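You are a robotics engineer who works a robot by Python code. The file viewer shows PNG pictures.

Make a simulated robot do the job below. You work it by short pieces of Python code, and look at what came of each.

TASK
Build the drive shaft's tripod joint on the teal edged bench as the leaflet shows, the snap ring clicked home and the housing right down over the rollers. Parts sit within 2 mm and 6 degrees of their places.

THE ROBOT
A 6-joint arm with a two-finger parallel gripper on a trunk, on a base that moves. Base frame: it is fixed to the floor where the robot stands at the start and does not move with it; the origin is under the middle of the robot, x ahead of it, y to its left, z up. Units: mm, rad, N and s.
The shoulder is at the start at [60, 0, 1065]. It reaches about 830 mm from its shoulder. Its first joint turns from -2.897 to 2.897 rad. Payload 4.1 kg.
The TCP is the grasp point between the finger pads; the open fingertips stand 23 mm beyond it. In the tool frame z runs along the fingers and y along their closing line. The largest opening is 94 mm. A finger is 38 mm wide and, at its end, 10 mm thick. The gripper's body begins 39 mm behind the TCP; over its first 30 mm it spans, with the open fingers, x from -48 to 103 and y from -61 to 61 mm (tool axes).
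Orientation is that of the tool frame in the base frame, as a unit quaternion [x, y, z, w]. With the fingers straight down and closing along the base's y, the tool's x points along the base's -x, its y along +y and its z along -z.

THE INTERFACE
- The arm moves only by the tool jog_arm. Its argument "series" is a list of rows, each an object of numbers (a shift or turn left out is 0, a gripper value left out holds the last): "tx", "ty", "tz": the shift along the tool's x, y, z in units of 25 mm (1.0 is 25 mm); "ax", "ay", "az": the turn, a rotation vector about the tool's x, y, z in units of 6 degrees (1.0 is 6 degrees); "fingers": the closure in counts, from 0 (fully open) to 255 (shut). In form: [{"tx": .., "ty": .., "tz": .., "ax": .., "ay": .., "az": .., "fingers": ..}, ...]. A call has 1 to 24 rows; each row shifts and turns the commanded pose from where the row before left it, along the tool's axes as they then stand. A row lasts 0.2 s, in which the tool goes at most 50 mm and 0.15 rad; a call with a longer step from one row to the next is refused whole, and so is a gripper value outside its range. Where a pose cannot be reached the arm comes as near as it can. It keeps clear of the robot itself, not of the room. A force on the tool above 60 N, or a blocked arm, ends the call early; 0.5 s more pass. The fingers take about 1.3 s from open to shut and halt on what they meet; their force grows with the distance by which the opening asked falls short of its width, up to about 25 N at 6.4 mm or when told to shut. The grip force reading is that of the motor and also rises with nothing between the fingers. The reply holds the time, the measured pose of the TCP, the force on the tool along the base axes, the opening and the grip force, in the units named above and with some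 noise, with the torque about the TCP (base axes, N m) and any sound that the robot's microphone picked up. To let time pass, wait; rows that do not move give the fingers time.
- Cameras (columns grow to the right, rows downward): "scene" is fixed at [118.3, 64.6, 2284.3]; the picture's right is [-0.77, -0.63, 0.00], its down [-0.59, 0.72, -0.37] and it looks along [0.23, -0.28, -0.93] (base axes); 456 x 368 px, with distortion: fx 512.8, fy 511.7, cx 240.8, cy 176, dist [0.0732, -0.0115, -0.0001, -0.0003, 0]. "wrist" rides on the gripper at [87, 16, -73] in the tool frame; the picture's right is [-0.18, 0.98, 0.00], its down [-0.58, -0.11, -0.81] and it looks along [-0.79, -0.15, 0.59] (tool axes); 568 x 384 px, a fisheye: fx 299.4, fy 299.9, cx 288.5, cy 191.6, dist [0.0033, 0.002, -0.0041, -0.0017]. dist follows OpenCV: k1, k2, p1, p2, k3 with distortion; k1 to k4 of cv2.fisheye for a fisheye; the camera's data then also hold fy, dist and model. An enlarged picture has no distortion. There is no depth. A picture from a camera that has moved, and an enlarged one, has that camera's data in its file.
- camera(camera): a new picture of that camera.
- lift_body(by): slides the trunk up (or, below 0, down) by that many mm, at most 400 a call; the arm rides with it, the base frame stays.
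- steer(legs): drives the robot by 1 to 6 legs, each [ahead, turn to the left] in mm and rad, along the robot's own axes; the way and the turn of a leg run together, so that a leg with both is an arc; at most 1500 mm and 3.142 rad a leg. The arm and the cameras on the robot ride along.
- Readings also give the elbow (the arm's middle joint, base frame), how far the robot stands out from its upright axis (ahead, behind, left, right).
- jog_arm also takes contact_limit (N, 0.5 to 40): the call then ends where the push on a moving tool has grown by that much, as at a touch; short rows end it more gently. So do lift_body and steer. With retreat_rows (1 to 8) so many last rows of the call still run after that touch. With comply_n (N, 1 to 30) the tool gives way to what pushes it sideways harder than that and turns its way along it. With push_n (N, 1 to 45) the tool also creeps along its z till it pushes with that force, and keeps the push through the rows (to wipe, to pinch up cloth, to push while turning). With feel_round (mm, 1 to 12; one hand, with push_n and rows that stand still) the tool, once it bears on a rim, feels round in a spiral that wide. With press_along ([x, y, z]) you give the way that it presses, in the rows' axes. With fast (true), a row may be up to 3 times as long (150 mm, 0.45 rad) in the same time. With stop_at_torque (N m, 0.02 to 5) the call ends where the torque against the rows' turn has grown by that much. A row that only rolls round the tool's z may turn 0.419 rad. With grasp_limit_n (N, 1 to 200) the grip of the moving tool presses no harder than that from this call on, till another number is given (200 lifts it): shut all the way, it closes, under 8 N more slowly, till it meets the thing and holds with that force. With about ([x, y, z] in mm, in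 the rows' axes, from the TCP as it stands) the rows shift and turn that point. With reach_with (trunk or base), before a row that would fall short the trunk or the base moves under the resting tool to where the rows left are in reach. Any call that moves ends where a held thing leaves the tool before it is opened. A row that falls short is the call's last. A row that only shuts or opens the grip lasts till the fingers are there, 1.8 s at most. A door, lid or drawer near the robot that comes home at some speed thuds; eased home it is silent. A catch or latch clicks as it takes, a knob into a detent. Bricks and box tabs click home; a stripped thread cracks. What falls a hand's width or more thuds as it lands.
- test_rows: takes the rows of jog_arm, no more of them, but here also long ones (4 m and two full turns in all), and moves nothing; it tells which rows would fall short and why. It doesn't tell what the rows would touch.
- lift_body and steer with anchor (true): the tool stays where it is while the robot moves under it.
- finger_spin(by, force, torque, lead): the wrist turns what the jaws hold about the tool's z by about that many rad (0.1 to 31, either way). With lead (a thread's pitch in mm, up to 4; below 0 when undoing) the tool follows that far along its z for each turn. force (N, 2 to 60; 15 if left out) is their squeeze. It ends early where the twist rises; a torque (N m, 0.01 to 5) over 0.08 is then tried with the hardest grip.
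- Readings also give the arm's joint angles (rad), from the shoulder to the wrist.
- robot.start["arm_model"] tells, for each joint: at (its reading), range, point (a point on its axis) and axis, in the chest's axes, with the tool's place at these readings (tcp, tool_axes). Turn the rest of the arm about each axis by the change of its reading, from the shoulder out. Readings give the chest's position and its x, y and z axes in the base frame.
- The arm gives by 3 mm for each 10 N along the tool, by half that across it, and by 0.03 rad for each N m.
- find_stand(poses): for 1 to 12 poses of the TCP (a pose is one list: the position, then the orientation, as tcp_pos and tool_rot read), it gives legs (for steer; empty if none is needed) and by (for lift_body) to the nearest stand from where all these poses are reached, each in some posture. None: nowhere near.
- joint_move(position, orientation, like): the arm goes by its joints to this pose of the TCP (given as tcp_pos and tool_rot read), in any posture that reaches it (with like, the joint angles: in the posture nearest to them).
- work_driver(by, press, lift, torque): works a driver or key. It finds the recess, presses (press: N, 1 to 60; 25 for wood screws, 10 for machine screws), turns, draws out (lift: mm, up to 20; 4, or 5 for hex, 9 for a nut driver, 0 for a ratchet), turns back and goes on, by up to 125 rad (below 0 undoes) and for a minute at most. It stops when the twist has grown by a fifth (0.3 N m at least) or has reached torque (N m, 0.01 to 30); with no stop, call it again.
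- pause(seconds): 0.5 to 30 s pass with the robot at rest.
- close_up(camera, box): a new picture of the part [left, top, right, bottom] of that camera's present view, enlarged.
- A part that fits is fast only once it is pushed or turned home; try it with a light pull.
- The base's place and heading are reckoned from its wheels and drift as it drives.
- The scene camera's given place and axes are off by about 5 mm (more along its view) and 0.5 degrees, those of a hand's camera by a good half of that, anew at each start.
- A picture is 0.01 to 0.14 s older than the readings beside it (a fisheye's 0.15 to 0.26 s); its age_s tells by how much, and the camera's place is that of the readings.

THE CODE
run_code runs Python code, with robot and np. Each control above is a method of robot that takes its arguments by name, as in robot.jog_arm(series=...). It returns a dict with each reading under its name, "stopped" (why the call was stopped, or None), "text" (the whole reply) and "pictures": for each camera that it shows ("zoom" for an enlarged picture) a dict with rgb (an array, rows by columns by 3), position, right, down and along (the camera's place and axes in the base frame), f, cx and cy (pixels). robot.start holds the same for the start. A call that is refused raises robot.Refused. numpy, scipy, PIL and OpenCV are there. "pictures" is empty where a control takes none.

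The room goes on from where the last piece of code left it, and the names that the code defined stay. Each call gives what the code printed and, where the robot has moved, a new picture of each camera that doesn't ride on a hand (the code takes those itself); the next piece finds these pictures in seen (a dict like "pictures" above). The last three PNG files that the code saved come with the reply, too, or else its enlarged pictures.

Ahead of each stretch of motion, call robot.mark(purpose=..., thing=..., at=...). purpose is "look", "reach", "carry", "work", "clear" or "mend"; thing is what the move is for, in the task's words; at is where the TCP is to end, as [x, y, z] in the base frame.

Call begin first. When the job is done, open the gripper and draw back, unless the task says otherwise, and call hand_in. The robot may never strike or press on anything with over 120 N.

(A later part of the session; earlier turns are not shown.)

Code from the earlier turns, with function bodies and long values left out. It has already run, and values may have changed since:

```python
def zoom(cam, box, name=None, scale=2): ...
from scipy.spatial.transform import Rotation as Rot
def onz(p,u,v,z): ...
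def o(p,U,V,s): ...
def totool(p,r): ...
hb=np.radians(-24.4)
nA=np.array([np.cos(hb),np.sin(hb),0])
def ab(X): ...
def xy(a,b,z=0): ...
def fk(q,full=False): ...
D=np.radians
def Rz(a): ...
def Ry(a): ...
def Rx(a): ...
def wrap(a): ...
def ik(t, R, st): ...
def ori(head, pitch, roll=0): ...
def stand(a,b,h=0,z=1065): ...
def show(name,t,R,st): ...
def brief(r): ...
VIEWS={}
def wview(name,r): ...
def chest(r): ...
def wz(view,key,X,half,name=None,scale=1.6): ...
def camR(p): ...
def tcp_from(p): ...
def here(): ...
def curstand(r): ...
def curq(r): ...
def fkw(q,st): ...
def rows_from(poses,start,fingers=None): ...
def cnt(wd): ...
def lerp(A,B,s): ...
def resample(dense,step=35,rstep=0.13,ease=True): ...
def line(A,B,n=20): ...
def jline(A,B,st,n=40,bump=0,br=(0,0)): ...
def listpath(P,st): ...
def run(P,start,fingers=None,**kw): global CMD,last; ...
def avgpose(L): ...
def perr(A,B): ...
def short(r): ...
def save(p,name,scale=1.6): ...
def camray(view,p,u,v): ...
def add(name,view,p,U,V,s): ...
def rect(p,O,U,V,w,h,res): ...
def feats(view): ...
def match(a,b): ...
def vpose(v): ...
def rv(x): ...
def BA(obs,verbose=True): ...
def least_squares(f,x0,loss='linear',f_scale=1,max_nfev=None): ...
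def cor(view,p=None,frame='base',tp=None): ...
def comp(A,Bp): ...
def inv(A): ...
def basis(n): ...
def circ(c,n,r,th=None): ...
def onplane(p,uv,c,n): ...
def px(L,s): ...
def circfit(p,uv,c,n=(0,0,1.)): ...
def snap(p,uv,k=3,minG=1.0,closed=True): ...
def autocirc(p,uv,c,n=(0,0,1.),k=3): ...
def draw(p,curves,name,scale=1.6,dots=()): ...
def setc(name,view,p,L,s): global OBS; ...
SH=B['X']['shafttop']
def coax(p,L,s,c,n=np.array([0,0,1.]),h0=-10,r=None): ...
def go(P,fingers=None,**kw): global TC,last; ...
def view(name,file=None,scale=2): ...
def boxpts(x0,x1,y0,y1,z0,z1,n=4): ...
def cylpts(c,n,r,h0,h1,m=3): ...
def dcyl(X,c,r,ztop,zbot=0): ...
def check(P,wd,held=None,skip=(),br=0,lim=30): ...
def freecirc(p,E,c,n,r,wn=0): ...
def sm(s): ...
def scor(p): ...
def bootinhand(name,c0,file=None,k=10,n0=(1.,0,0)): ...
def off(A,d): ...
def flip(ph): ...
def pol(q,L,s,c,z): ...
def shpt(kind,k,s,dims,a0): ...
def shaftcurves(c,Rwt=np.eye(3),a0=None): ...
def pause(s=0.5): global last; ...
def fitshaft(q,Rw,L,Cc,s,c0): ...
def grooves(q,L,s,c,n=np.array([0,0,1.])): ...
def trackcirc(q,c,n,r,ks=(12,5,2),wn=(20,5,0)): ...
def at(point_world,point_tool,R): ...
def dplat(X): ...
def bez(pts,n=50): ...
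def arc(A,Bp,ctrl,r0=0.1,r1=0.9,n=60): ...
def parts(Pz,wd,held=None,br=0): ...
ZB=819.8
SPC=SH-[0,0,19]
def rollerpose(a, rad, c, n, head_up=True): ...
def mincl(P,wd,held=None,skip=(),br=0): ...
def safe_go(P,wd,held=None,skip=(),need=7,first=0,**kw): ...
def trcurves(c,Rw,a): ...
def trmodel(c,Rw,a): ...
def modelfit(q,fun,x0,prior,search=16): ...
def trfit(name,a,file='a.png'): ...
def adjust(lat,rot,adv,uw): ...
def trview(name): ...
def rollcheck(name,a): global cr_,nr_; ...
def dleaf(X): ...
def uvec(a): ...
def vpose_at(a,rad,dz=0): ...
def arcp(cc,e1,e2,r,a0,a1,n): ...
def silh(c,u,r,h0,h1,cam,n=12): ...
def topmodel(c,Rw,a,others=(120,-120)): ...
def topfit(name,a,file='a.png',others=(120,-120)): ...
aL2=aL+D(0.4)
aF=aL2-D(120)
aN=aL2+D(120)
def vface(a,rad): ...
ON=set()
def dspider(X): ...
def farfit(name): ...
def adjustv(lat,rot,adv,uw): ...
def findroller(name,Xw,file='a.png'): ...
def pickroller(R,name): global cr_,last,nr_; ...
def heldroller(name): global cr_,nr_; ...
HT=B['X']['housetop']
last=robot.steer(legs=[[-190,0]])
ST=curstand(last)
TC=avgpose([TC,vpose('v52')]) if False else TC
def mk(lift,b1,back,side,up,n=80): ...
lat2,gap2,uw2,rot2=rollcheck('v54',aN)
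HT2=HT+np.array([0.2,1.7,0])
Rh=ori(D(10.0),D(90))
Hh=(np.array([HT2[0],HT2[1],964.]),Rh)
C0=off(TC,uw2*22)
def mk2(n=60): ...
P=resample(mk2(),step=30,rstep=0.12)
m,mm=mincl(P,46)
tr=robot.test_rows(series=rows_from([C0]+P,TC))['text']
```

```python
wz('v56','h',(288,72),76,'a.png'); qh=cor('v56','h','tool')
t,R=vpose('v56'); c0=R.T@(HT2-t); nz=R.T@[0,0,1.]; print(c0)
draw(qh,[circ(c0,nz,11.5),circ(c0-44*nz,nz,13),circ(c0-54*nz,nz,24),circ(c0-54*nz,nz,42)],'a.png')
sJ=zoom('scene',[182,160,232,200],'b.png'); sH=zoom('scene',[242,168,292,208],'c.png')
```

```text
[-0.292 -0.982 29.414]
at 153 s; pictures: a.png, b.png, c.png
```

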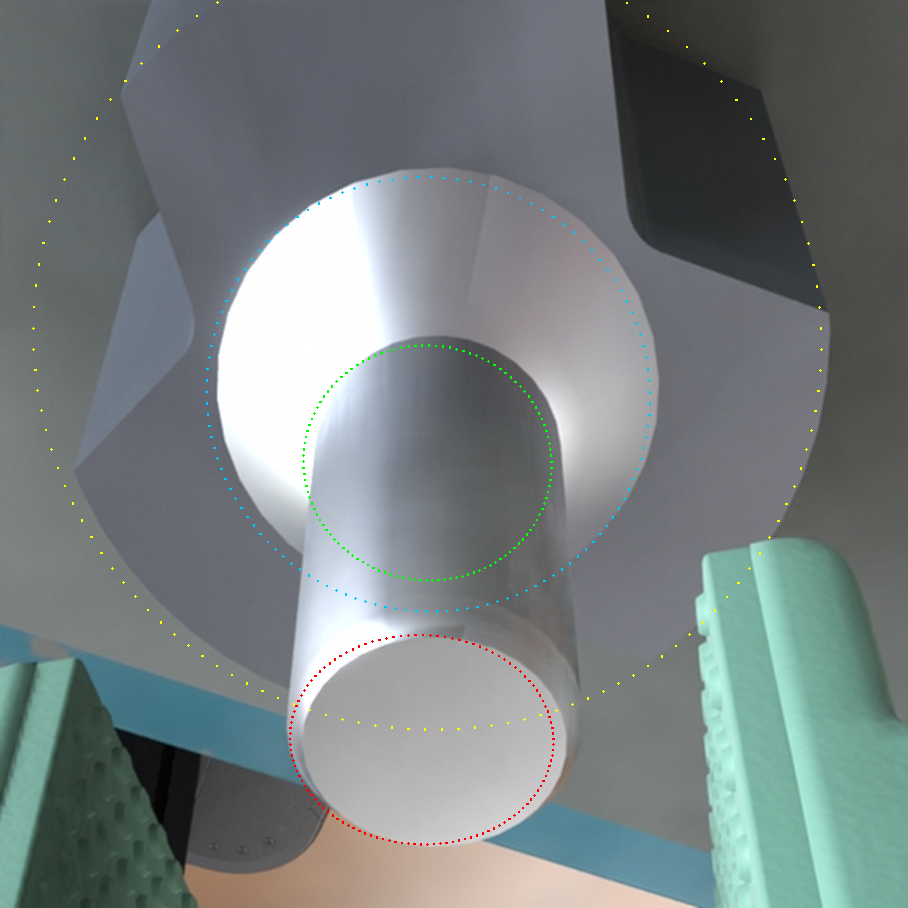

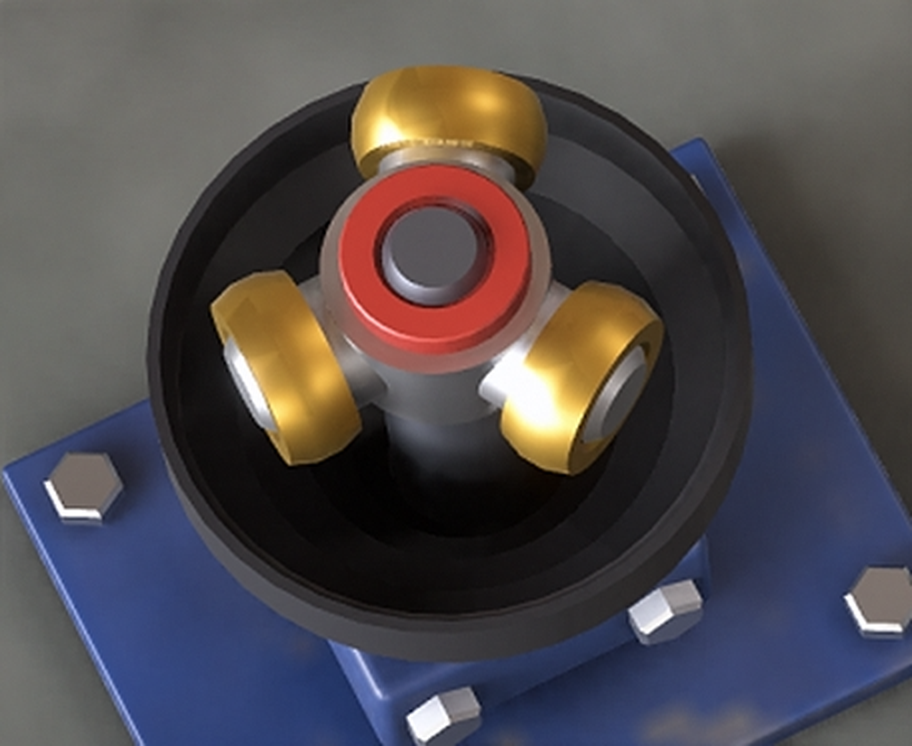

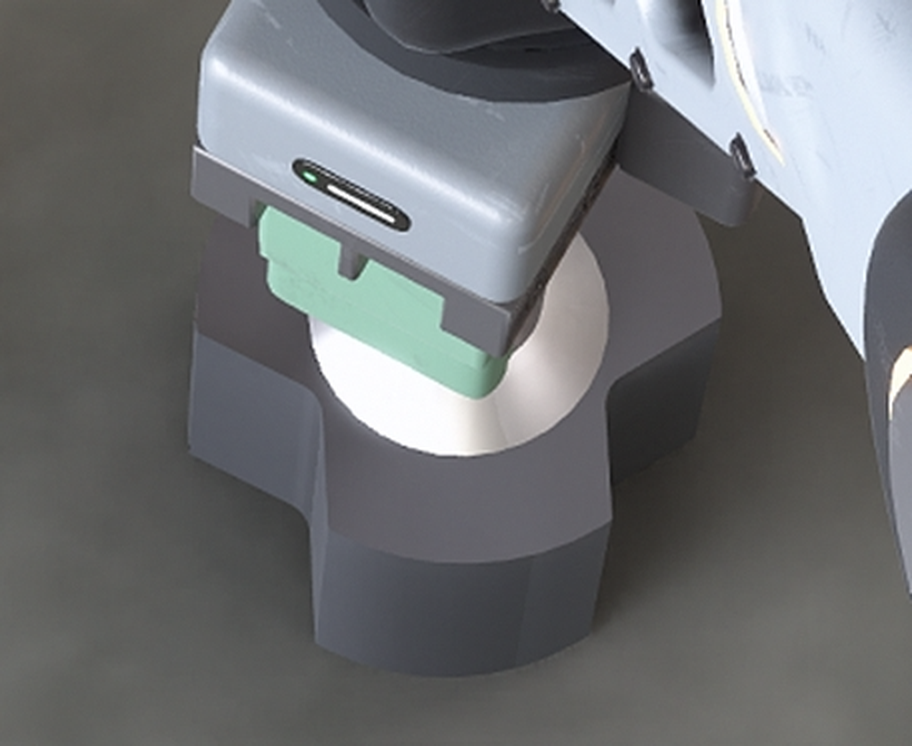

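```python
def seg(a,b,n=20): return np.linspace(a,b,n)
def arcp(cc,e1,e2,r,a0,a1,n=30): th=np.radians(np.linspace(a0,a1,n)); return cc+r*(np.outer(np.cos(th),e1)+np.outer(np.sin(th),e2))
def lobe(cc,e1,e2,k,w,Ro):
    a=D(120*k); u=np.cos(a)*e1+np.sin(a)*e2; v=-np.sin(a)*e1+np.cos(a)*e2; L=np.sqrt(Ro**2-w**2); ph=np.degrees(np.arcsin(w/Ro))
    return {'m':seg(cc+(w*.577+3.5)*u-w*v,cc+(L-1)*u-w*v),'p':seg(cc+(w*.577+3.5)*u+w*v,cc+(L-1)*u+w*v),'a':arcp(cc,u,v,Ro,-ph+2,ph-2),'cm':cc+L*u-w*v,'cp':cc+L*u+w*v}
qw=cor('v56','h','base')
for U,V in [(121,95),(75,470),(828,312)]:
    X=onz(*o(qw,U,V,1.6),880.3); d=X-HT2; print(X,np.hypot(*d[:2]),np.degrees(np.arctan2(d[1],d[0])))
print(onz(*o(qw,761,90,1.6),ZB),onz(*o(qw,138,237,1.6),ZB))
def hm(y):
    c=np.array([y[0],y[1],y[2]]); e1=uvec(D(y[3])); e2=uvec(D(y[3]+90)); ez=np.array([0,0,1.]); ct=c-y[4]*ez
    l0,l1,l2=[lobe(ct,e1,e2,k,y[5],y[6]) for k in range(3)]; b2=lobe(np.array([y[0],y[1],ZB]),e1,e2,2,y[5],y[6])
    return [arcp(c,e1,e2,y[8],70,290),arcp(ct,e1,e2,y[7],-130,120,50),l0['p'],l0['m'],l1['m'],l2['p'],l1['a'][:18],l2['a'][16:],b2['p'],seg(l2['cp'],b2['cp'])[1:-1]]
y0=np.r_[HT2+[0.4,-1.1,0],10,54.3,23,42,24,11.5]
draw(qw,hm(y0),'a.png')
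```

```text
[ 418.222 -357.75   880.3  ] 41.5343105360991 41.66033093200031
[ 381.751 -345.461  880.3  ] 40.266732892954806 97.76521876538052
[ 398.111 -426.757  880.3  ] 42.814855930029985 -75.22420363513548
[ 397.006 -427.349  819.8  ] [ 380.383 -344.636  819.8  ]
at 153 s; pictures: a.png
```

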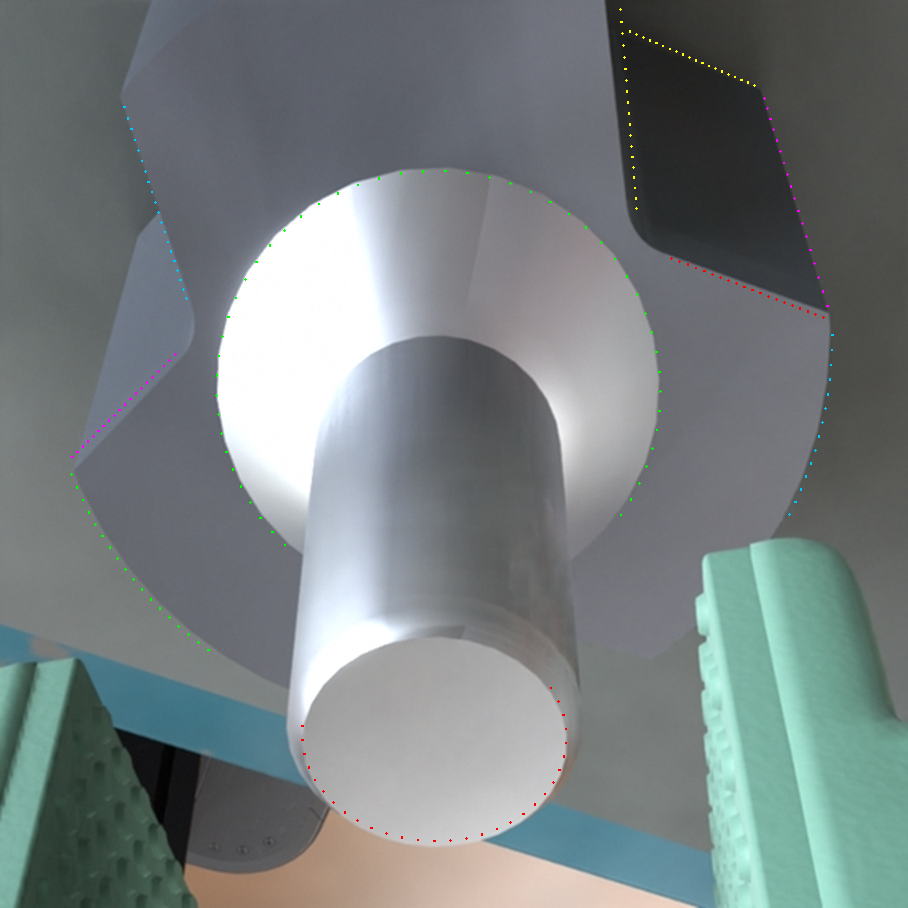

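```python
y0[3]=11; y0[5]=22.6; y0[6]=41.6
yH=modelfit(qw,hm,y0,np.ones(9)*3,search=2); yH=modelfit(qw,hm,yH,np.ones(9)*3,search=0)
draw(qw,hm(yH),'a.png')
# scene: spider model
qs=scor(sJ); ez=np.array([0,0,1.])
def sm(y):
    c=np.array([y[0],y[1],SPC[2]]); e1=uvec(D(139.6)); e2=uvec(D(229.6))
    return [arcp(c+19*ez,e1,e2,6.48,-175,175),arcp(c+11*ez,e1,e2,17.5,-130,130,50)]
yS=modelfit(qs,sm,SPC[:2].copy(),np.ones(2)*5,search=12); cS=np.r_[yS,SPC[2]]; print(cS-SPC)
cur=sm(yS)
for a in (aL2,aF,aN):
    u=uvec(a); cur+=[circ(cS+32.3*u,u,13.6)[::2],circ(cS+20.3*u,u,13.6)[::2]]
def bm(y):
    c=np.array([y[0],y[1],920.5]); e1=uvec(D(139.6)); e2=uvec(D(229.6))
    return [arcp(c,e1,e2,y[2],95,155),arcp(c,e1,e2,y[2],-155,-95)]
yB=modelfit(qs,bm,np.r_[yS,46.5],np.ones(3)*5,search=12); print('boot',yB[:2]-yS)
draw(qs,cur+[circ(np.r_[yB[:2],920.5],ez,yB[2])],'b.png',2)
```

```text
fit [ 386.974 -386.395  934.571   11.305   56.345   22.684   42.194   24.124
   11.584] med px 0.22 [30, 50, 20, 18, 20, 20, 18, 14, 20, 18]
fit [ 386.978 -386.395  934.57    11.3     56.325   22.683   42.191   24.122
   11.588] med px 0.2 [30, 50, 20, 18, 20, 20, 18, 14, 20, 18]
fit [ 523.088 -279.664] med px 0.29 [28, 50]
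[ 0.17  -0.043  0.   ]
fit [ 523.35  -279.797   46.833] med px 0.01 [30, 30]
boot [ 0.262 -0.133]
at 153 s; pictures: a.png, b.png
```

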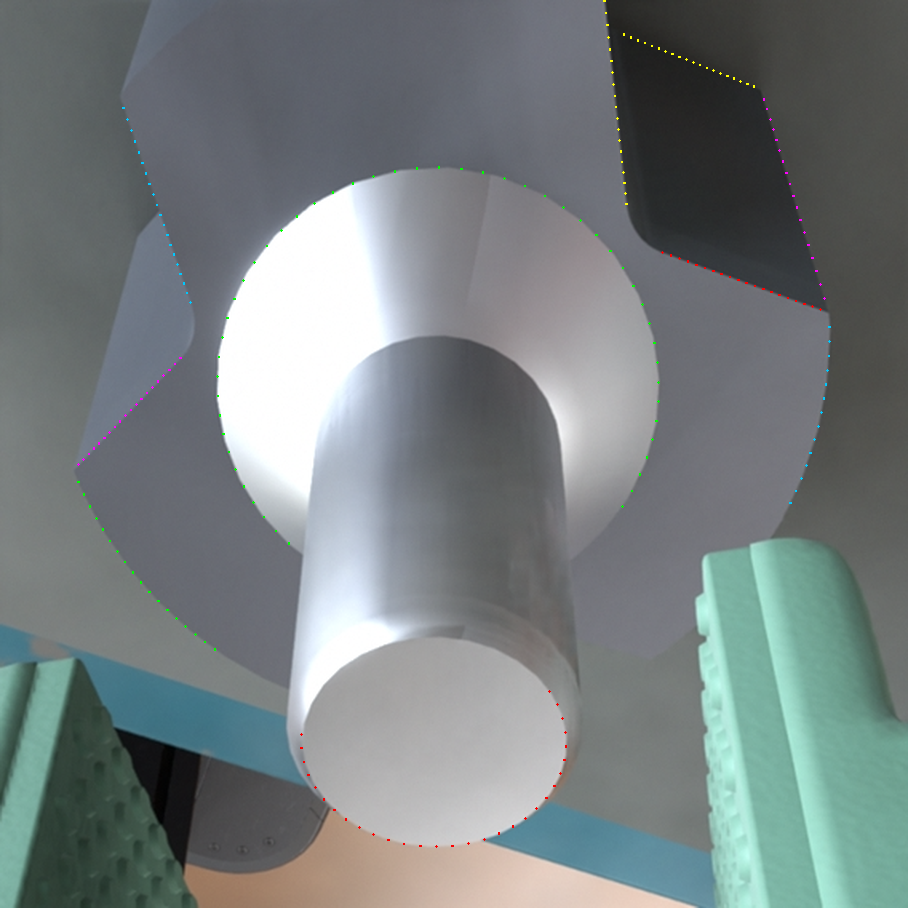

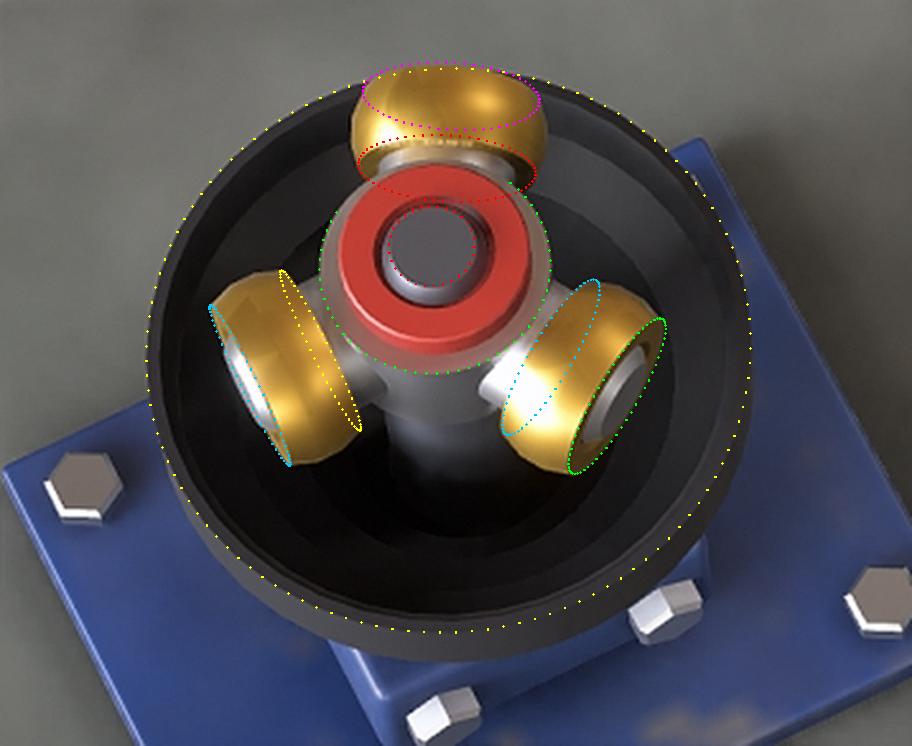

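```python
t,R=vpose('v56'); d=np.r_[yH[:2]-t[:2],0]; print(d)
Gh=off(TC,d+[0,0,916-t[2]])
go([off(Gh,[0,0,z]) for z in (38,20,6,0,0)],fingers=cnt(40))
if not last['stopped']:
    last=robot.jog_arm(series=[{'fingers':255}]); short(last)
    view('v57','b.png')
```

```text
[-0.665 -0.069  0.   ]
time: 153.8 | tcp_pos: [386.8, -386.4, 914.8] | tool_rot: [0.996, 0.086, 0.001, -0.001] | ft_force: [-0.2, 0.0, 0.3] | moment: [-0.03, 0.01, 0.01] | width: 39.6 | gripper_force: 0.1 | joint angles: [0.168, 0.579, 0.0, 2.063, 0.002, 0.499, 2.395] | joints allow a turn about the tool's z of: [0.524, -5.411] | trunk travel left (down, up): [-560.0, 30.0] | chest position: [0.3, -148.9, 1129.0] | stops so far: 1
time: 154.8 | tcp_pos: [386.7, -386.4, 914.5] | tool_rot: [0.996, 0.086, 0.001, -0.001] | ft_force: [-0.7, 0.7, 0.8] | mean force: [-0.04, 0.28, 0.12] | moment: [-0.17, 0.08, -0.06] | width: 25.8 | gripper_force: 24.8 | joint angles: [0.166, 0.581, 0.0, 2.063, 0.002, 0.499, 2.395] | joints allow a turn about the tool's z of: [0.524, -5.411] | trunk travel left (down, up): [-560.0, 30.0] | chest position: [0.3, -148.9, 1129.0] | stops so far: 1
v57 meas-cmd [ 1.27 -1.18 -1.55] [ 0.12 -0.13 -0.09]
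at 155 s; pictures: scene, b.png
```

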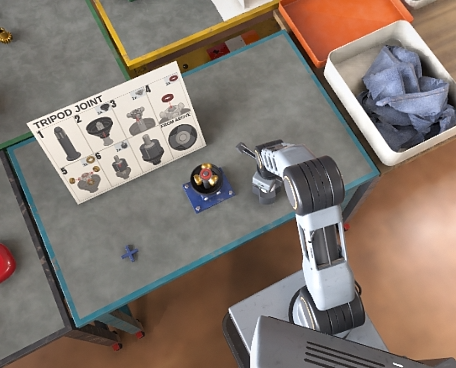

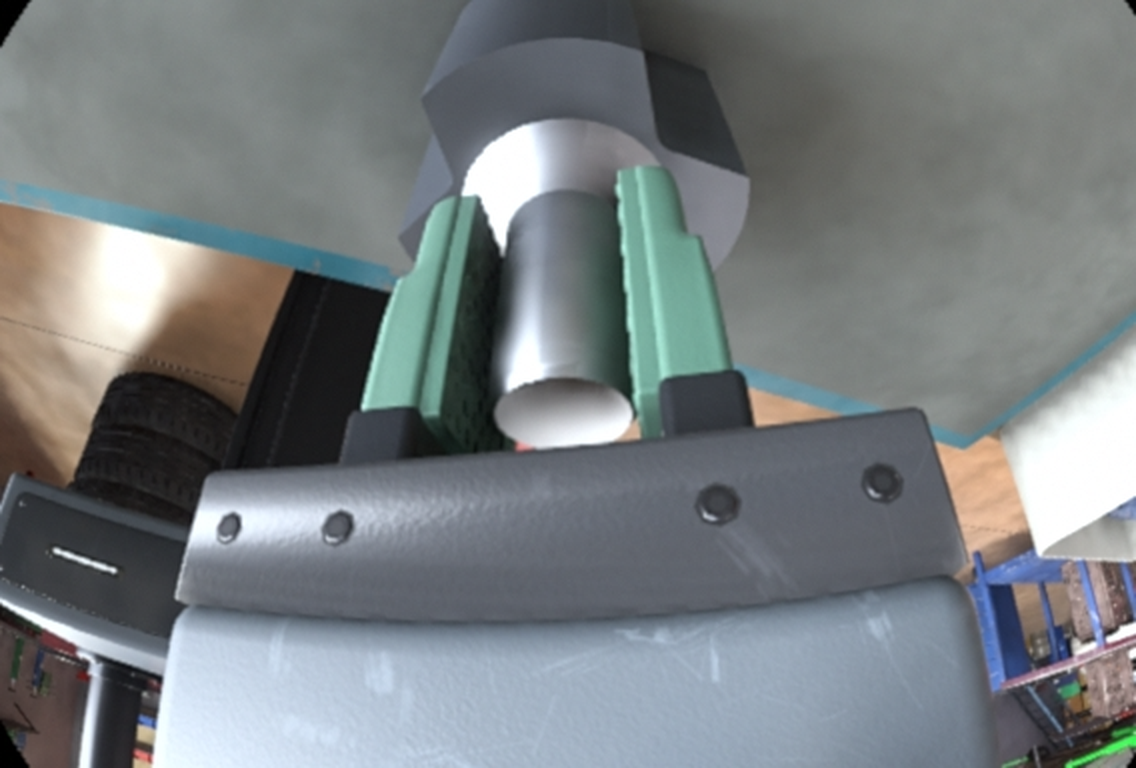

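```python
HH=yH[2]-ZB
def hframe(y):
    Q=Rot.from_rotvec(np.radians(y[3:6])).as_matrix()
    return np.array(y[:3]),Q@[1,0,0.],Q@[0,-1,0.],Q@[0,0,-1.]
def hmt(y):
    c,e1,e2,up=hframe(y); ct=c-yH[4]*up
    l0,l1,l2=[lobe(ct,e1,e2,k,yH[5],yH[6]) for k in range(3)]; b2=lobe(c-HH*up,e1,e2,2,yH[5],yH[6])
    return [arcp(c,e1,e2,yH[8],-70,70),arcp(c,e1,e2,yH[8],110,250),arcp(ct,e1,e2,yH[7],-55,55,40),l0['p'],l0['m'],l0['a'],l2['p'],b2['p'][6:],seg(l2['cp'],b2['cp'])[1:-1]]
def heldhouse(name,y0,search=10):
    wz(name,'h',(288,118),115); q_=cor(name,'h','tool')
    y=modelfit(q_,hmt,y0,np.ones(6)*2,search=search); y=modelfit(q_,hmt,y,np.ones(6)*2,search=0); draw(q_,hmt(y),'a.png'); return y
t,R=vpose('v57'); c0=R.T@(yH[:3]-t); print(c0)
yT0=heldhouse('v57',np.r_[c0,0,0,-1.4])
robot.mark(purpose='carry',thing='housing',at=[float(SH[0]),float(SH[1]),1006.])
go([off(TC,[0,0,z]) for z in (5,15,30,30,30)])
view('v58'); yT=heldhouse('v58',yT0)
```

```text
[ -0.718  -0.382 -20.092]
fit [ -0.117  -0.143 -18.94   -0.003   0.025  -1.295] med px 0.24 [30, 24, 40, 20, 20, 30, 20, 14, 18]
fit [ -0.114  -0.133 -18.94    0.004   0.021  -1.295] med px 0.23 [30, 25, 40, 20, 20, 30, 20, 14, 18]
time: 156.0 | tcp_pos: [386.1, -386.4, 945.6] | tool_rot: [0.996, 0.086, 0.0, -0.001] | ft_force: [-0.4, 0.2, -12.0] | mean force: [-0.32, 0.28, -10.77] | moment: [0.04, -0.01, -0.01] | width: 25.8 | gripper_force: 24.6 | joint angles: [0.166, 0.497, 0.0, 2.072, 0.002, 0.574, 2.395] | joints allow a turn about the tool's z of: [0.524, -5.411] | trunk travel left (down, up): [-560.0, 30.0] | chest position: [0.9, -149.4, 1128.9] | stops so far: 1
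v58 meas-cmd [ 1.03 -0.96 -0.47] [ 0.16  0.08 -0.13]
fit [ -0.126  -0.125 -18.931   0.008   0.037  -1.283] med px 0.22 [29, 25, 40, 20, 20, 30, 20, 14, 18]
fit [ -0.127  -0.127 -18.934   0.009   0.038  -1.295] med px 0.22 [29, 25, 40, 20, 20, 30, 20, 14, 18]
at 156 s; pictures: scene, a.png
```

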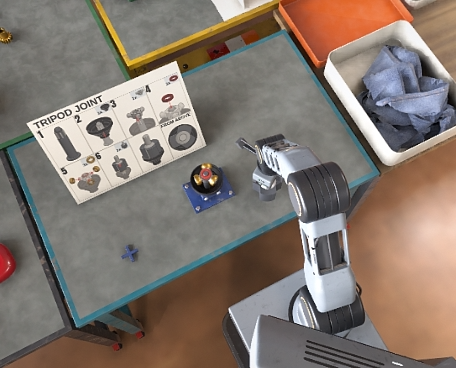

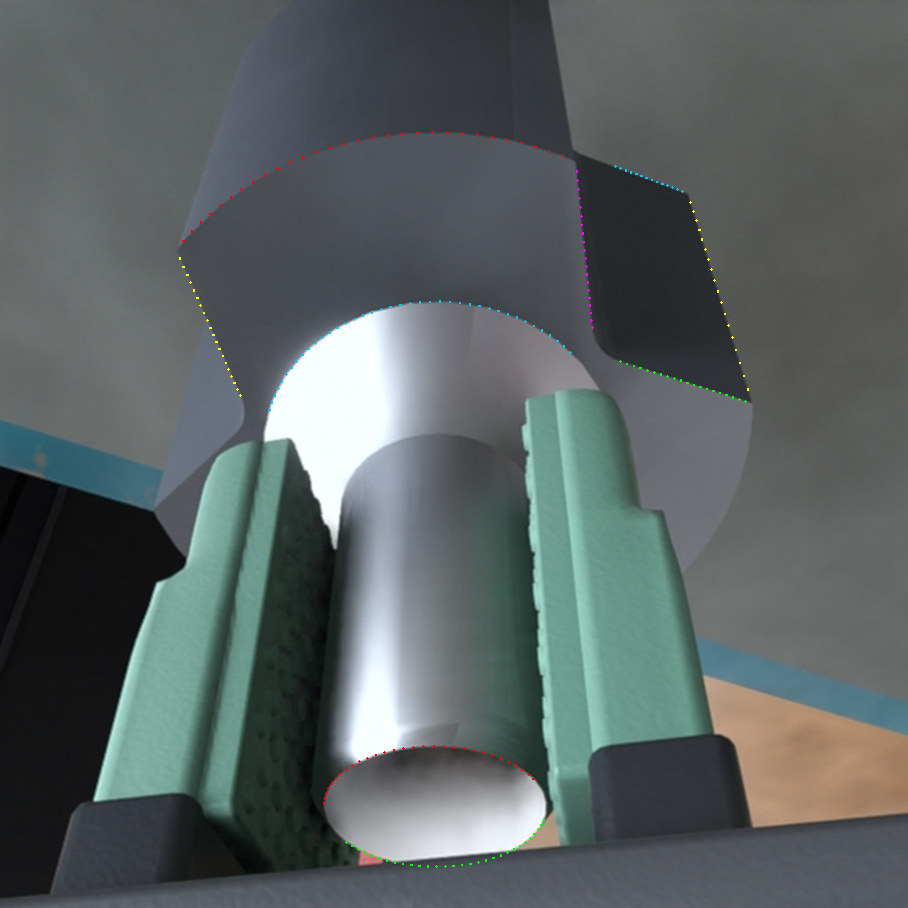

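```python
HP=cylpts([0,0,0],[0,0,1],42.5,37,96)
HP=np.vstack([HP,circ([0,0,96],[0,0,1],25)[::6],[[0,0,96]]])
Rp=ori(D(66.5),D(90)); Hv=(np.array([SH[0]-0.5,SH[1]+2.0,1070.]),Rp)
def mk3(n=60):
    out=[]; p0=TC[0]; p3=Hv[0]; dh=p3-p0; dh[2]=0
    p1=p0+np.array([0,0,135.]); p2=p3-0.5*dh+np.array([0,0,32.])
    for s in np.linspace(0,1,n):
        out.append(((1-s)**3*p0+3*s*(1-s)**2*p1+3*s*s*(1-s)*p2+s**3*p3,lerp(TC,Hv,s)[1]))
    return out
P=resample(mk3(),step=26,rstep=0.12)
for p,_ in P: print(np.hypot(*(p-SH)[:2]).round(0),(p[2]-96).round(0))
safe_go(P+[P[-1]]*3,26,HP,skip=('housing',))
view('v59'); yT=heldhouse('v59',yT); sK=zoom('scene',[177,150,237,200],'b.png')
```

```text
172.0 862.0
170.0 886.0
165.0 910.0
157.0 932.0
144.0 953.0
127.0 969.0
105.0 981.0
82.0 986.0
58.0 987.0
34.0 984.0
11.0 978.0
2.0 974.0
rows 15 joint margin 28.6 {('held', 'shaft'): (10.2, 14), ('held', 'spider'): (13.0, 11)}
time: 159.8 | tcp_pos: [523.5, -278.9, 1070.1] | tool_rot: [0.837, 0.547, 0.001, -0.002] | ft_force: [-0.4, -0.4, -11.4] | mean force: [0.28, 0.22, -11.51] | moment: [0.01, 0.02, -0.01] | width: 25.8 | gripper_force: 25.2 | joint angles: [-0.182, 0.466, 0.0, 1.655, 0.007, 1.023, 1.754] | joints allow a turn about the tool's z of: [1.222, -4.712] | trunk travel left (down, up): [-560.0, 30.0] | chest position: [0.8, -149.0, 1129.0] | stops so far: 1
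v59 meas-cmd [ 1.84 -1.39  0.63] [ 0.32  0.05 -0.12]
fit [ -0.277  -0.155 -18.888   0.003   0.14   -1.253] med px 0.23 [29, 24, 40, 20, 17, 30, 20, 14, 18]
fit [ -0.282  -0.162 -18.883  -0.002   0.143  -1.258] med px 0.22 [29, 24, 40, 20, 17, 30, 20, 14, 18]
at 160 s; pictures: scene, a.png, b.png
```

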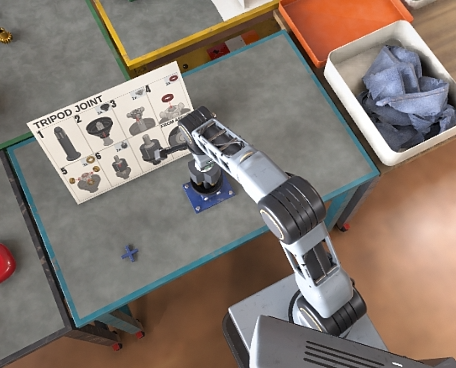

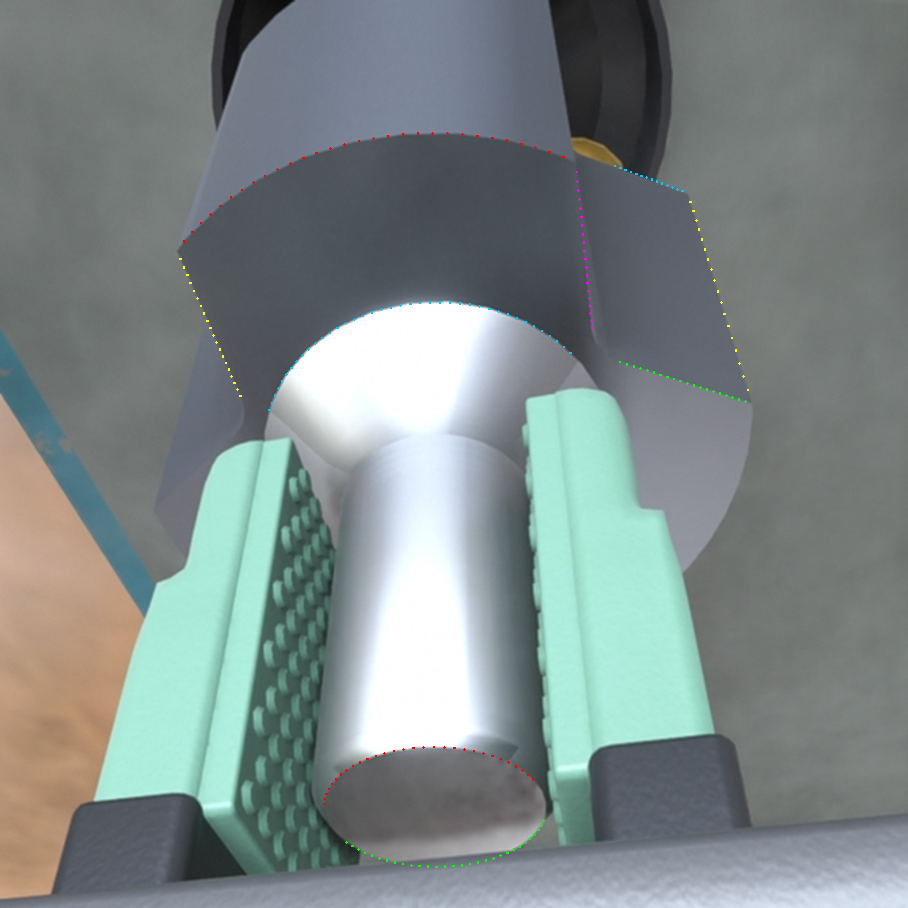

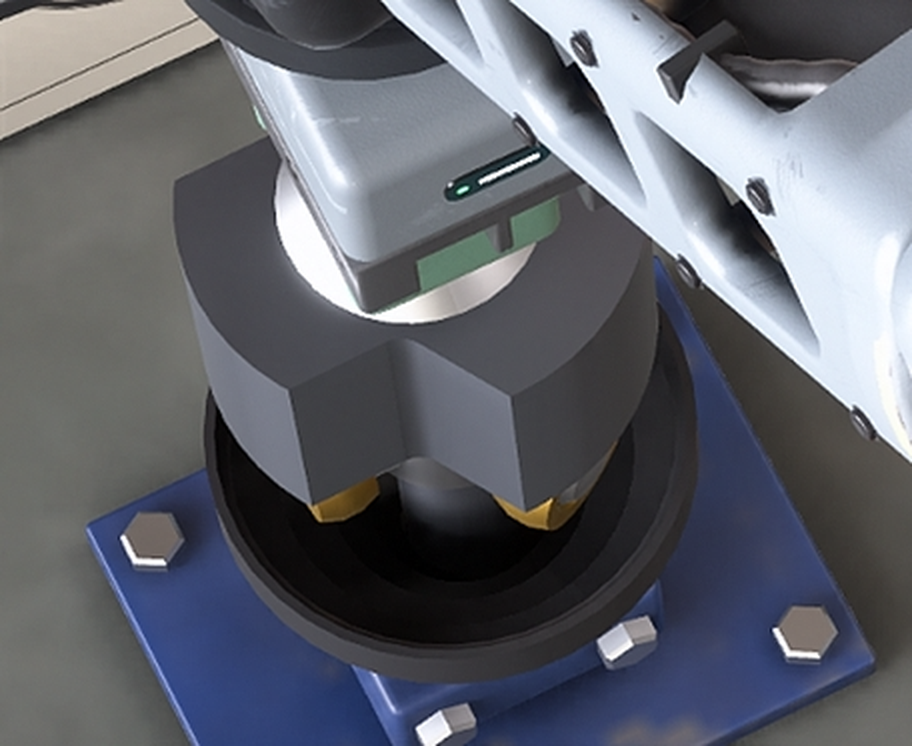

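```python
def hms(y,zb):
    cb=np.array([y[0],y[1],zb]); e1=uvec(D(y[2])); e2=uvec(D(y[2]+90)); ct=cb+(HH-yH[4])*ez
    t0,t1=[lobe(ct,e1,e2,k,yH[5],yH[6]) for k in range(2)]; b0,b1=[lobe(cb,e1,e2,k,yH[5],yH[6]) for k in range(2)]
    return [t0['m'],t0['p'],t1['m'],t0['a'][:12],t0['a'][18:],b0['p'],b1['m'],b0['a'][16:],b1['a'][:14],seg(t0['cp'],b0['cp'])[1:-1],seg(t1['cm'],b1['cm'])[1:-1],arcp(ct,e1,e2,yH[7],-25,40)]
t,R=vpose('v59'); c,e1,e2,up=hframe(yT); cb=t+R@(c-HH*up); print('kin bottom',cb,'up',R@up,'yaw',np.degrees(np.arctan2(*(R@e1)[1::-1])))
qs=scor(sK); yK=modelfit(qs,lambda y:hms(y,cb[2]),np.r_[cb[:2],67.6],np.ones(3)*5,search=16); print('scene offset housing-spider',yK[:2]-yS)
draw(qs,hms(yK,cb[2]),'b.png',2)
# spider yaw in the scene camera
def rm(y):
    out=[]
    for k,rg in ((0,(-80,20)),(1,(-170,170))):
        a=D(y[0]+120*k); u=uvec(a); v=uvec(a+np.pi/2)
        if k==1: out.append(arcp(cS+y[2]*u,ez,v,13.6,-170,170,50))
        else: out+= [arcp(cS+y[1]*u,ez,v,13.6,-60,-25,12),arcp(cS+y[1]*u,ez,v,13.6,65,100,12),arcp(cS+(y[1]-12)*u,ez,v,13.6,-50,90,30)]
    a=D(y[0]+240); u=uvec(a); v=uvec(a+np.pi/2); out.append(arcp(cS+(y[3]-12)*u,ez,v,13.6,-80,80,30))
    return out
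yR=modelfit(scor(sJ),rm,np.array([67.4,32.3,32.3,32.3]),np.ones(4)*3,search=0)
# wrist: boot rim
wz('v59','b',(290,50),68); qb=cor('v59','b','base')
def bw(y):
    c_=np.array([y[0],y[1],y[2]]); a1=uvec(D(66.5)); a2=uvec(D(156.5))
    return [arcp(c_,a1,a2,46.75,-132,-84,40),arcp(c_,a1,a2,46.75,66,96,30)]
draw(qb,bw(np.r_[SH[0],SH[1]+1.8,920.5]),'a.png')
yW=modelfit(qb,bw,np.r_[SH[0],SH[1]+1.8,920.5],np.array([3,3,1.]),search=6); print('wrist offset housing-boot',cb[:2]-yW[:2]); draw(qb,bw(yW),'a.png')
```

```text
kin bottom [ 524.028 -278.406  974.747] up [-0.    -0.008  1.   ] yaw 67.63259783488098
fit [ 523.556 -280.021   67.213] med px 0.4 [20, 20, 20, 12, 12, 20, 18, 14, 13, 18, 18, 30]
scene offset housing-spider [ 0.468 -0.356]
fit [67.232 32.146 32.088 31.79 ] med px 0.17 [7, 9, 30, 48, 29]
fit [ 523.596 -278.212  922.544] med px 0.27 [24, 17]
wrist offset housing-boot [ 0.432 -0.194]
at 160 s; pictures: b.png, a.png
```

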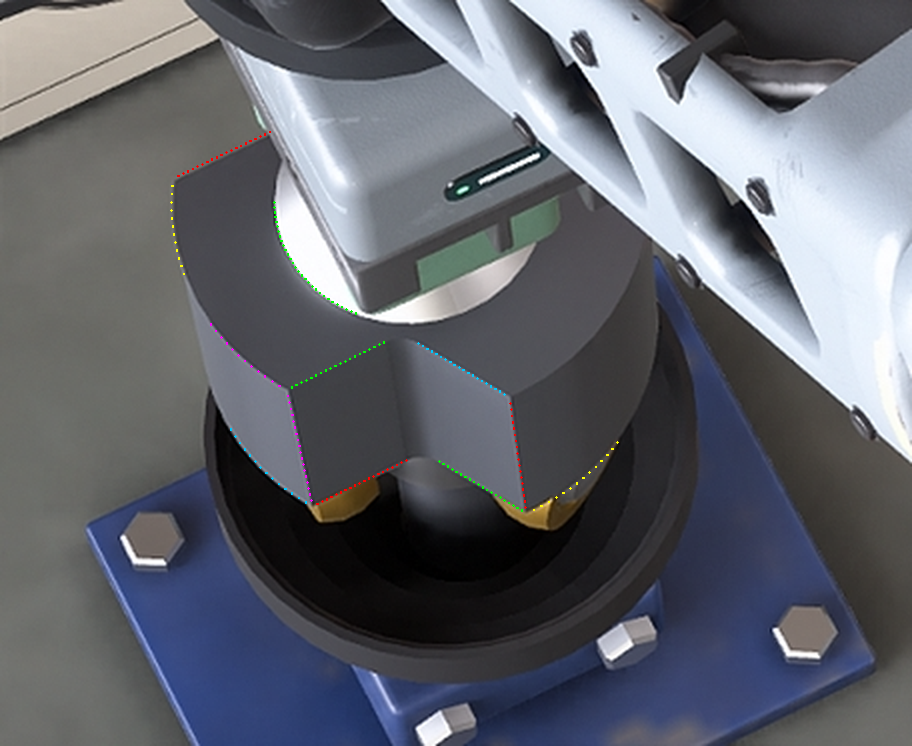

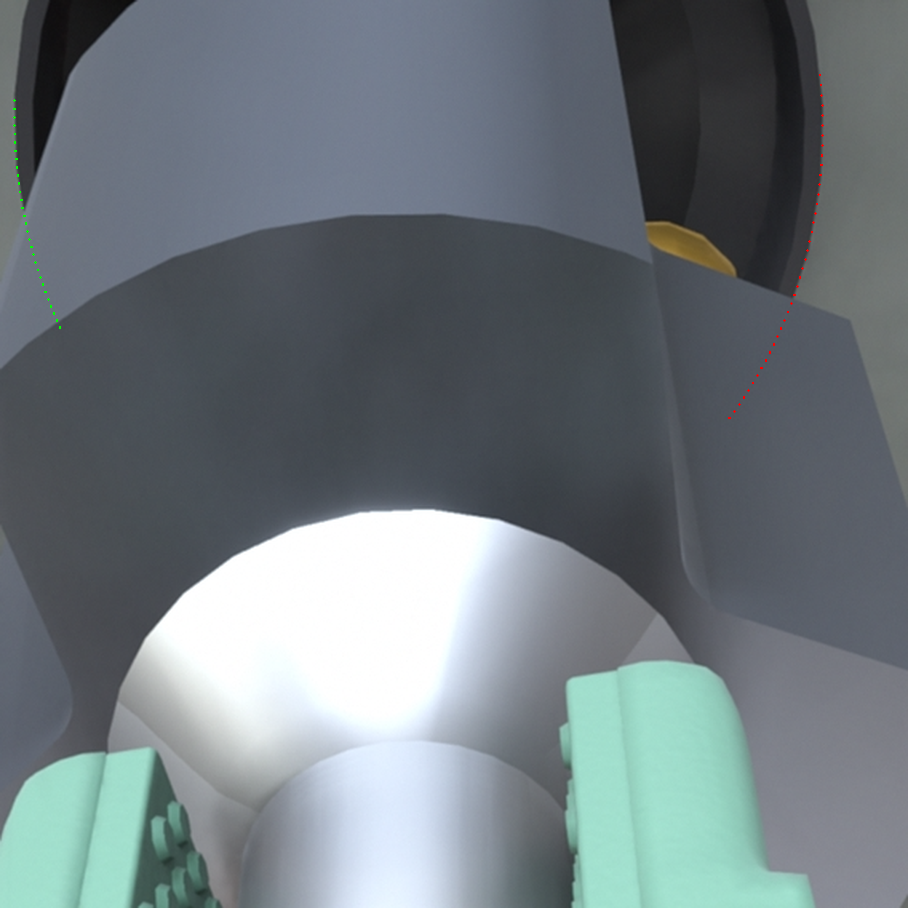

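```python
piv=TC[0]+TC[1]@np.array([0,0,96.]); Q=rv(np.array([-0.0065,0,0]))
Hc=(piv+Q@(TC[0]-piv)+np.array([-0.5,0.3,0]),Q@TC[1])
P=[off(Hc,[0,0,-z]) for z in (8,16,22,28,34,42,50,56,59,62,64,66,68,70)]
go(P,contact_limit=8)
pause(); view('v60'); yT=heldhouse('v60',yT); sK=zoom('scene',[177,150,237,200],'b.png')
t,R=vpose('v60'); c,e1,e2,up=hframe(yT); cb=t+R@(c-HH*up); print('kin bottom',cb,'up',R@up,'yaw',np.degrees(np.arctan2(*(R@e1)[1::-1])))
```

```text
time: 163.7 | tcp_pos: [520.4, -280.2, 1006.9] | tool_rot: [0.837, 0.547, -0.001, 0.002] | ft_force: [0.2, 1.2, -10.1] | moment: [0.07, -0.05, 0.02] | width: 25.8 | gripper_force: 25.0 | joint angles: [-0.183, 0.562, 0.0, 1.714, -0.005, 0.864, 1.763] | joints allow a turn about the tool's z of: [1.222, -4.712] | trunk travel left (down, up): [-560.0, 30.0] | chest position: [0.3, -149.7, 1130.2] | stops so far: 1 | stopped in row 14: the force on the tool changed by as much as was asked; the commanded pose now lies on the row's line, as far along as the tool got
time: 164.2 | tcp_pos: [520.4, -280.2, 1006.9] | tool_rot: [0.837, 0.547, -0.001, 0.001] | ft_force: [0.8, 0.1, -10.5] | mean force: [0.98, 0.92, -11.0] | moment: [0.09, -0.05, 0.01] | width: 25.8 | gripper_force: 24.8 | joint angles: [-0.183, 0.562, 0.0, 1.714, -0.005, 0.866, 1.763] | trunk travel left (down, up): [-560.0, 30.0] | chest position: [0.3, -149.8, 1130.3] | stops so far: 1
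v60 meas-cmd [-0.01 -0.    0.01] [0.05 0.04 0.  ]
fit [ -0.317  -0.164 -18.896  -0.008   0.162  -1.304] med px 0.24 [29, 23, 40, 19, 19, 29, 20, 14, 18]
fit [ -0.32   -0.166 -18.892  -0.01    0.162  -1.3  ] med px 0.22 [29, 23, 40, 19, 19, 29, 20, 14, 18]
kin bottom [ 521.986 -278.953  910.856] up [-0.001  0.001  1.   ] yaw 67.66753476895855
at 164 s; pictures: scene, a.png, b.png
```

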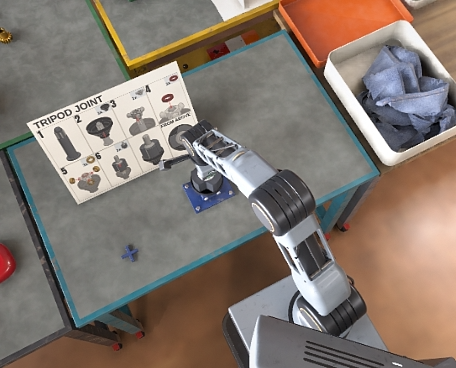

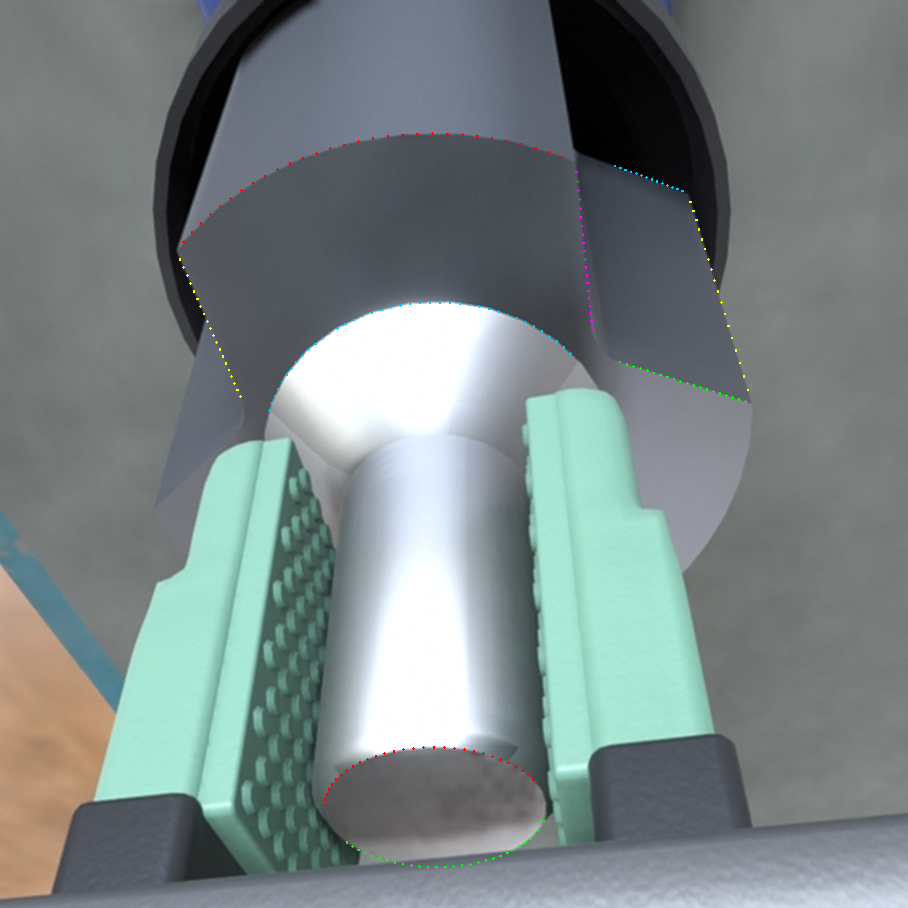

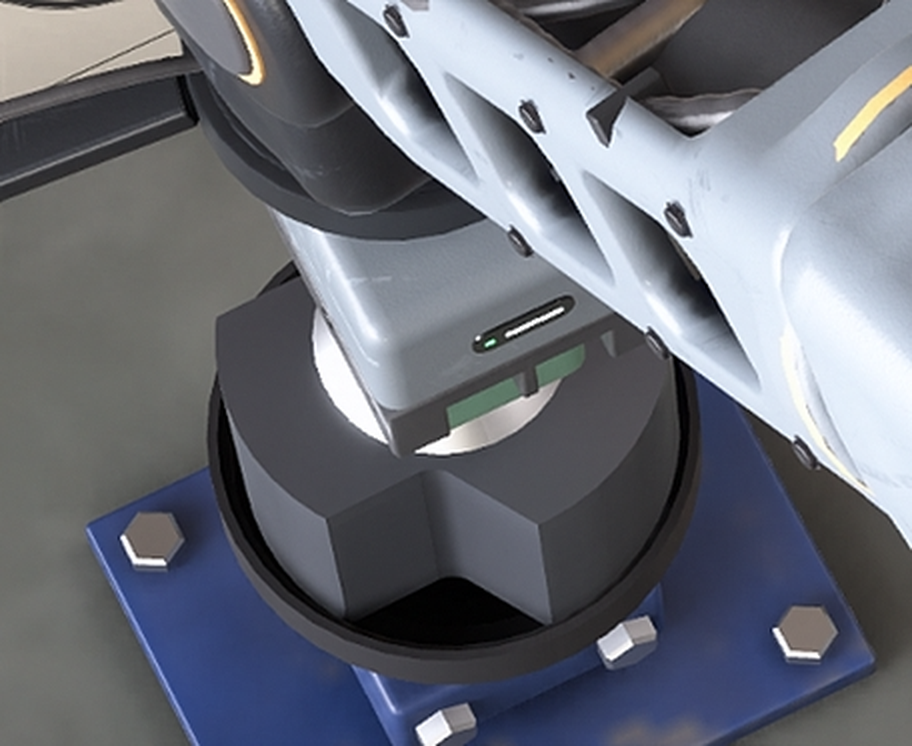

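```python
qs=scor(sK); yK=modelfit(qs,lambda y:hms(y,cb[2])[:7],np.r_[yS,67.3],np.ones(3)*5,search=10); print('scene offset housing-spider',yK[:2]-yS)
robot.mark(purpose='work',thing='housing',at=[float(TC[0][0]),float(TC[0][1]),1005.])
P=[off(TC,[0.3,0.2,-z]) for z in (1.5,3,4.5,6,6,6,6)]
go(P,contact_limit=28)
view('v61'); yT=heldhouse('v61',yT); sK=zoom('scene',[177,150,237,200],'b.png')
t,R=vpose('v61'); c,e1,e2,up=hframe(yT); cb=t+R@(c-HH*up); print('kin bottom',cb,'up',R@up,'yaw',np.degrees(np.arctan2(*(R@e1)[1::-1])))
qs=scor(sK); yK=modelfit(qs,lambda y:hms(y,cb[2])[:7],np.r_[yS,67.3],np.ones(3)*5,search=10); print('scene offset housing-spider',yK[:2]-yS)
```

```text
fit [ 522.147 -280.933   67.448] med px 0.27 [18, 20, 20, 11, 12, 20, 19]
scene offset housing-spider [-0.942 -1.268]
time: 165.8 | tcp_pos: [520.5, -280.1, 1006.9] | tool_rot: [0.837, 0.547, -0.001, 0.003] | ft_force: [0.1, -2.0, 3.7] | mean force: [0.06, -1.43, 3.8] | moment: [0.04, 0.05, -0.01] | width: 25.8 | gripper_force: 25.5 | joint angles: [-0.185, 0.565, 0.0, 1.71, -0.009, 0.862, 1.766] | joints allow a turn about the tool's z of: [1.222, -4.712] | trunk travel left (down, up): [-560.0, 30.0] | chest position: [1.4, -149.5, 1129.0] | stops so far: 1
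v61 meas-cmd [-0.19 -0.14  5.99] [-0.12 -0.08 -0.  ]
fit [ -0.316  -0.162 -18.894  -0.006   0.158  -1.307] med px 0.24 [29, 24, 40, 19, 19, 29, 20, 14, 18]
fit [ -0.32   -0.16  -18.892  -0.004   0.162  -1.307] med px 0.24 [29, 24, 40, 19, 19, 29, 20, 14, 18]
kin bottom [ 522.31  -279.167  910.844] up [-0.003  0.003  1.   ] yaw 67.67149058461061
fit [ 522.281 -280.924   67.445] med px 0.27 [18, 20, 20, 12, 12, 19, 20]
scene offset housing-spider [-0.807 -1.26 ]
at 166 s; pictures: scene, a.png, b.png
```

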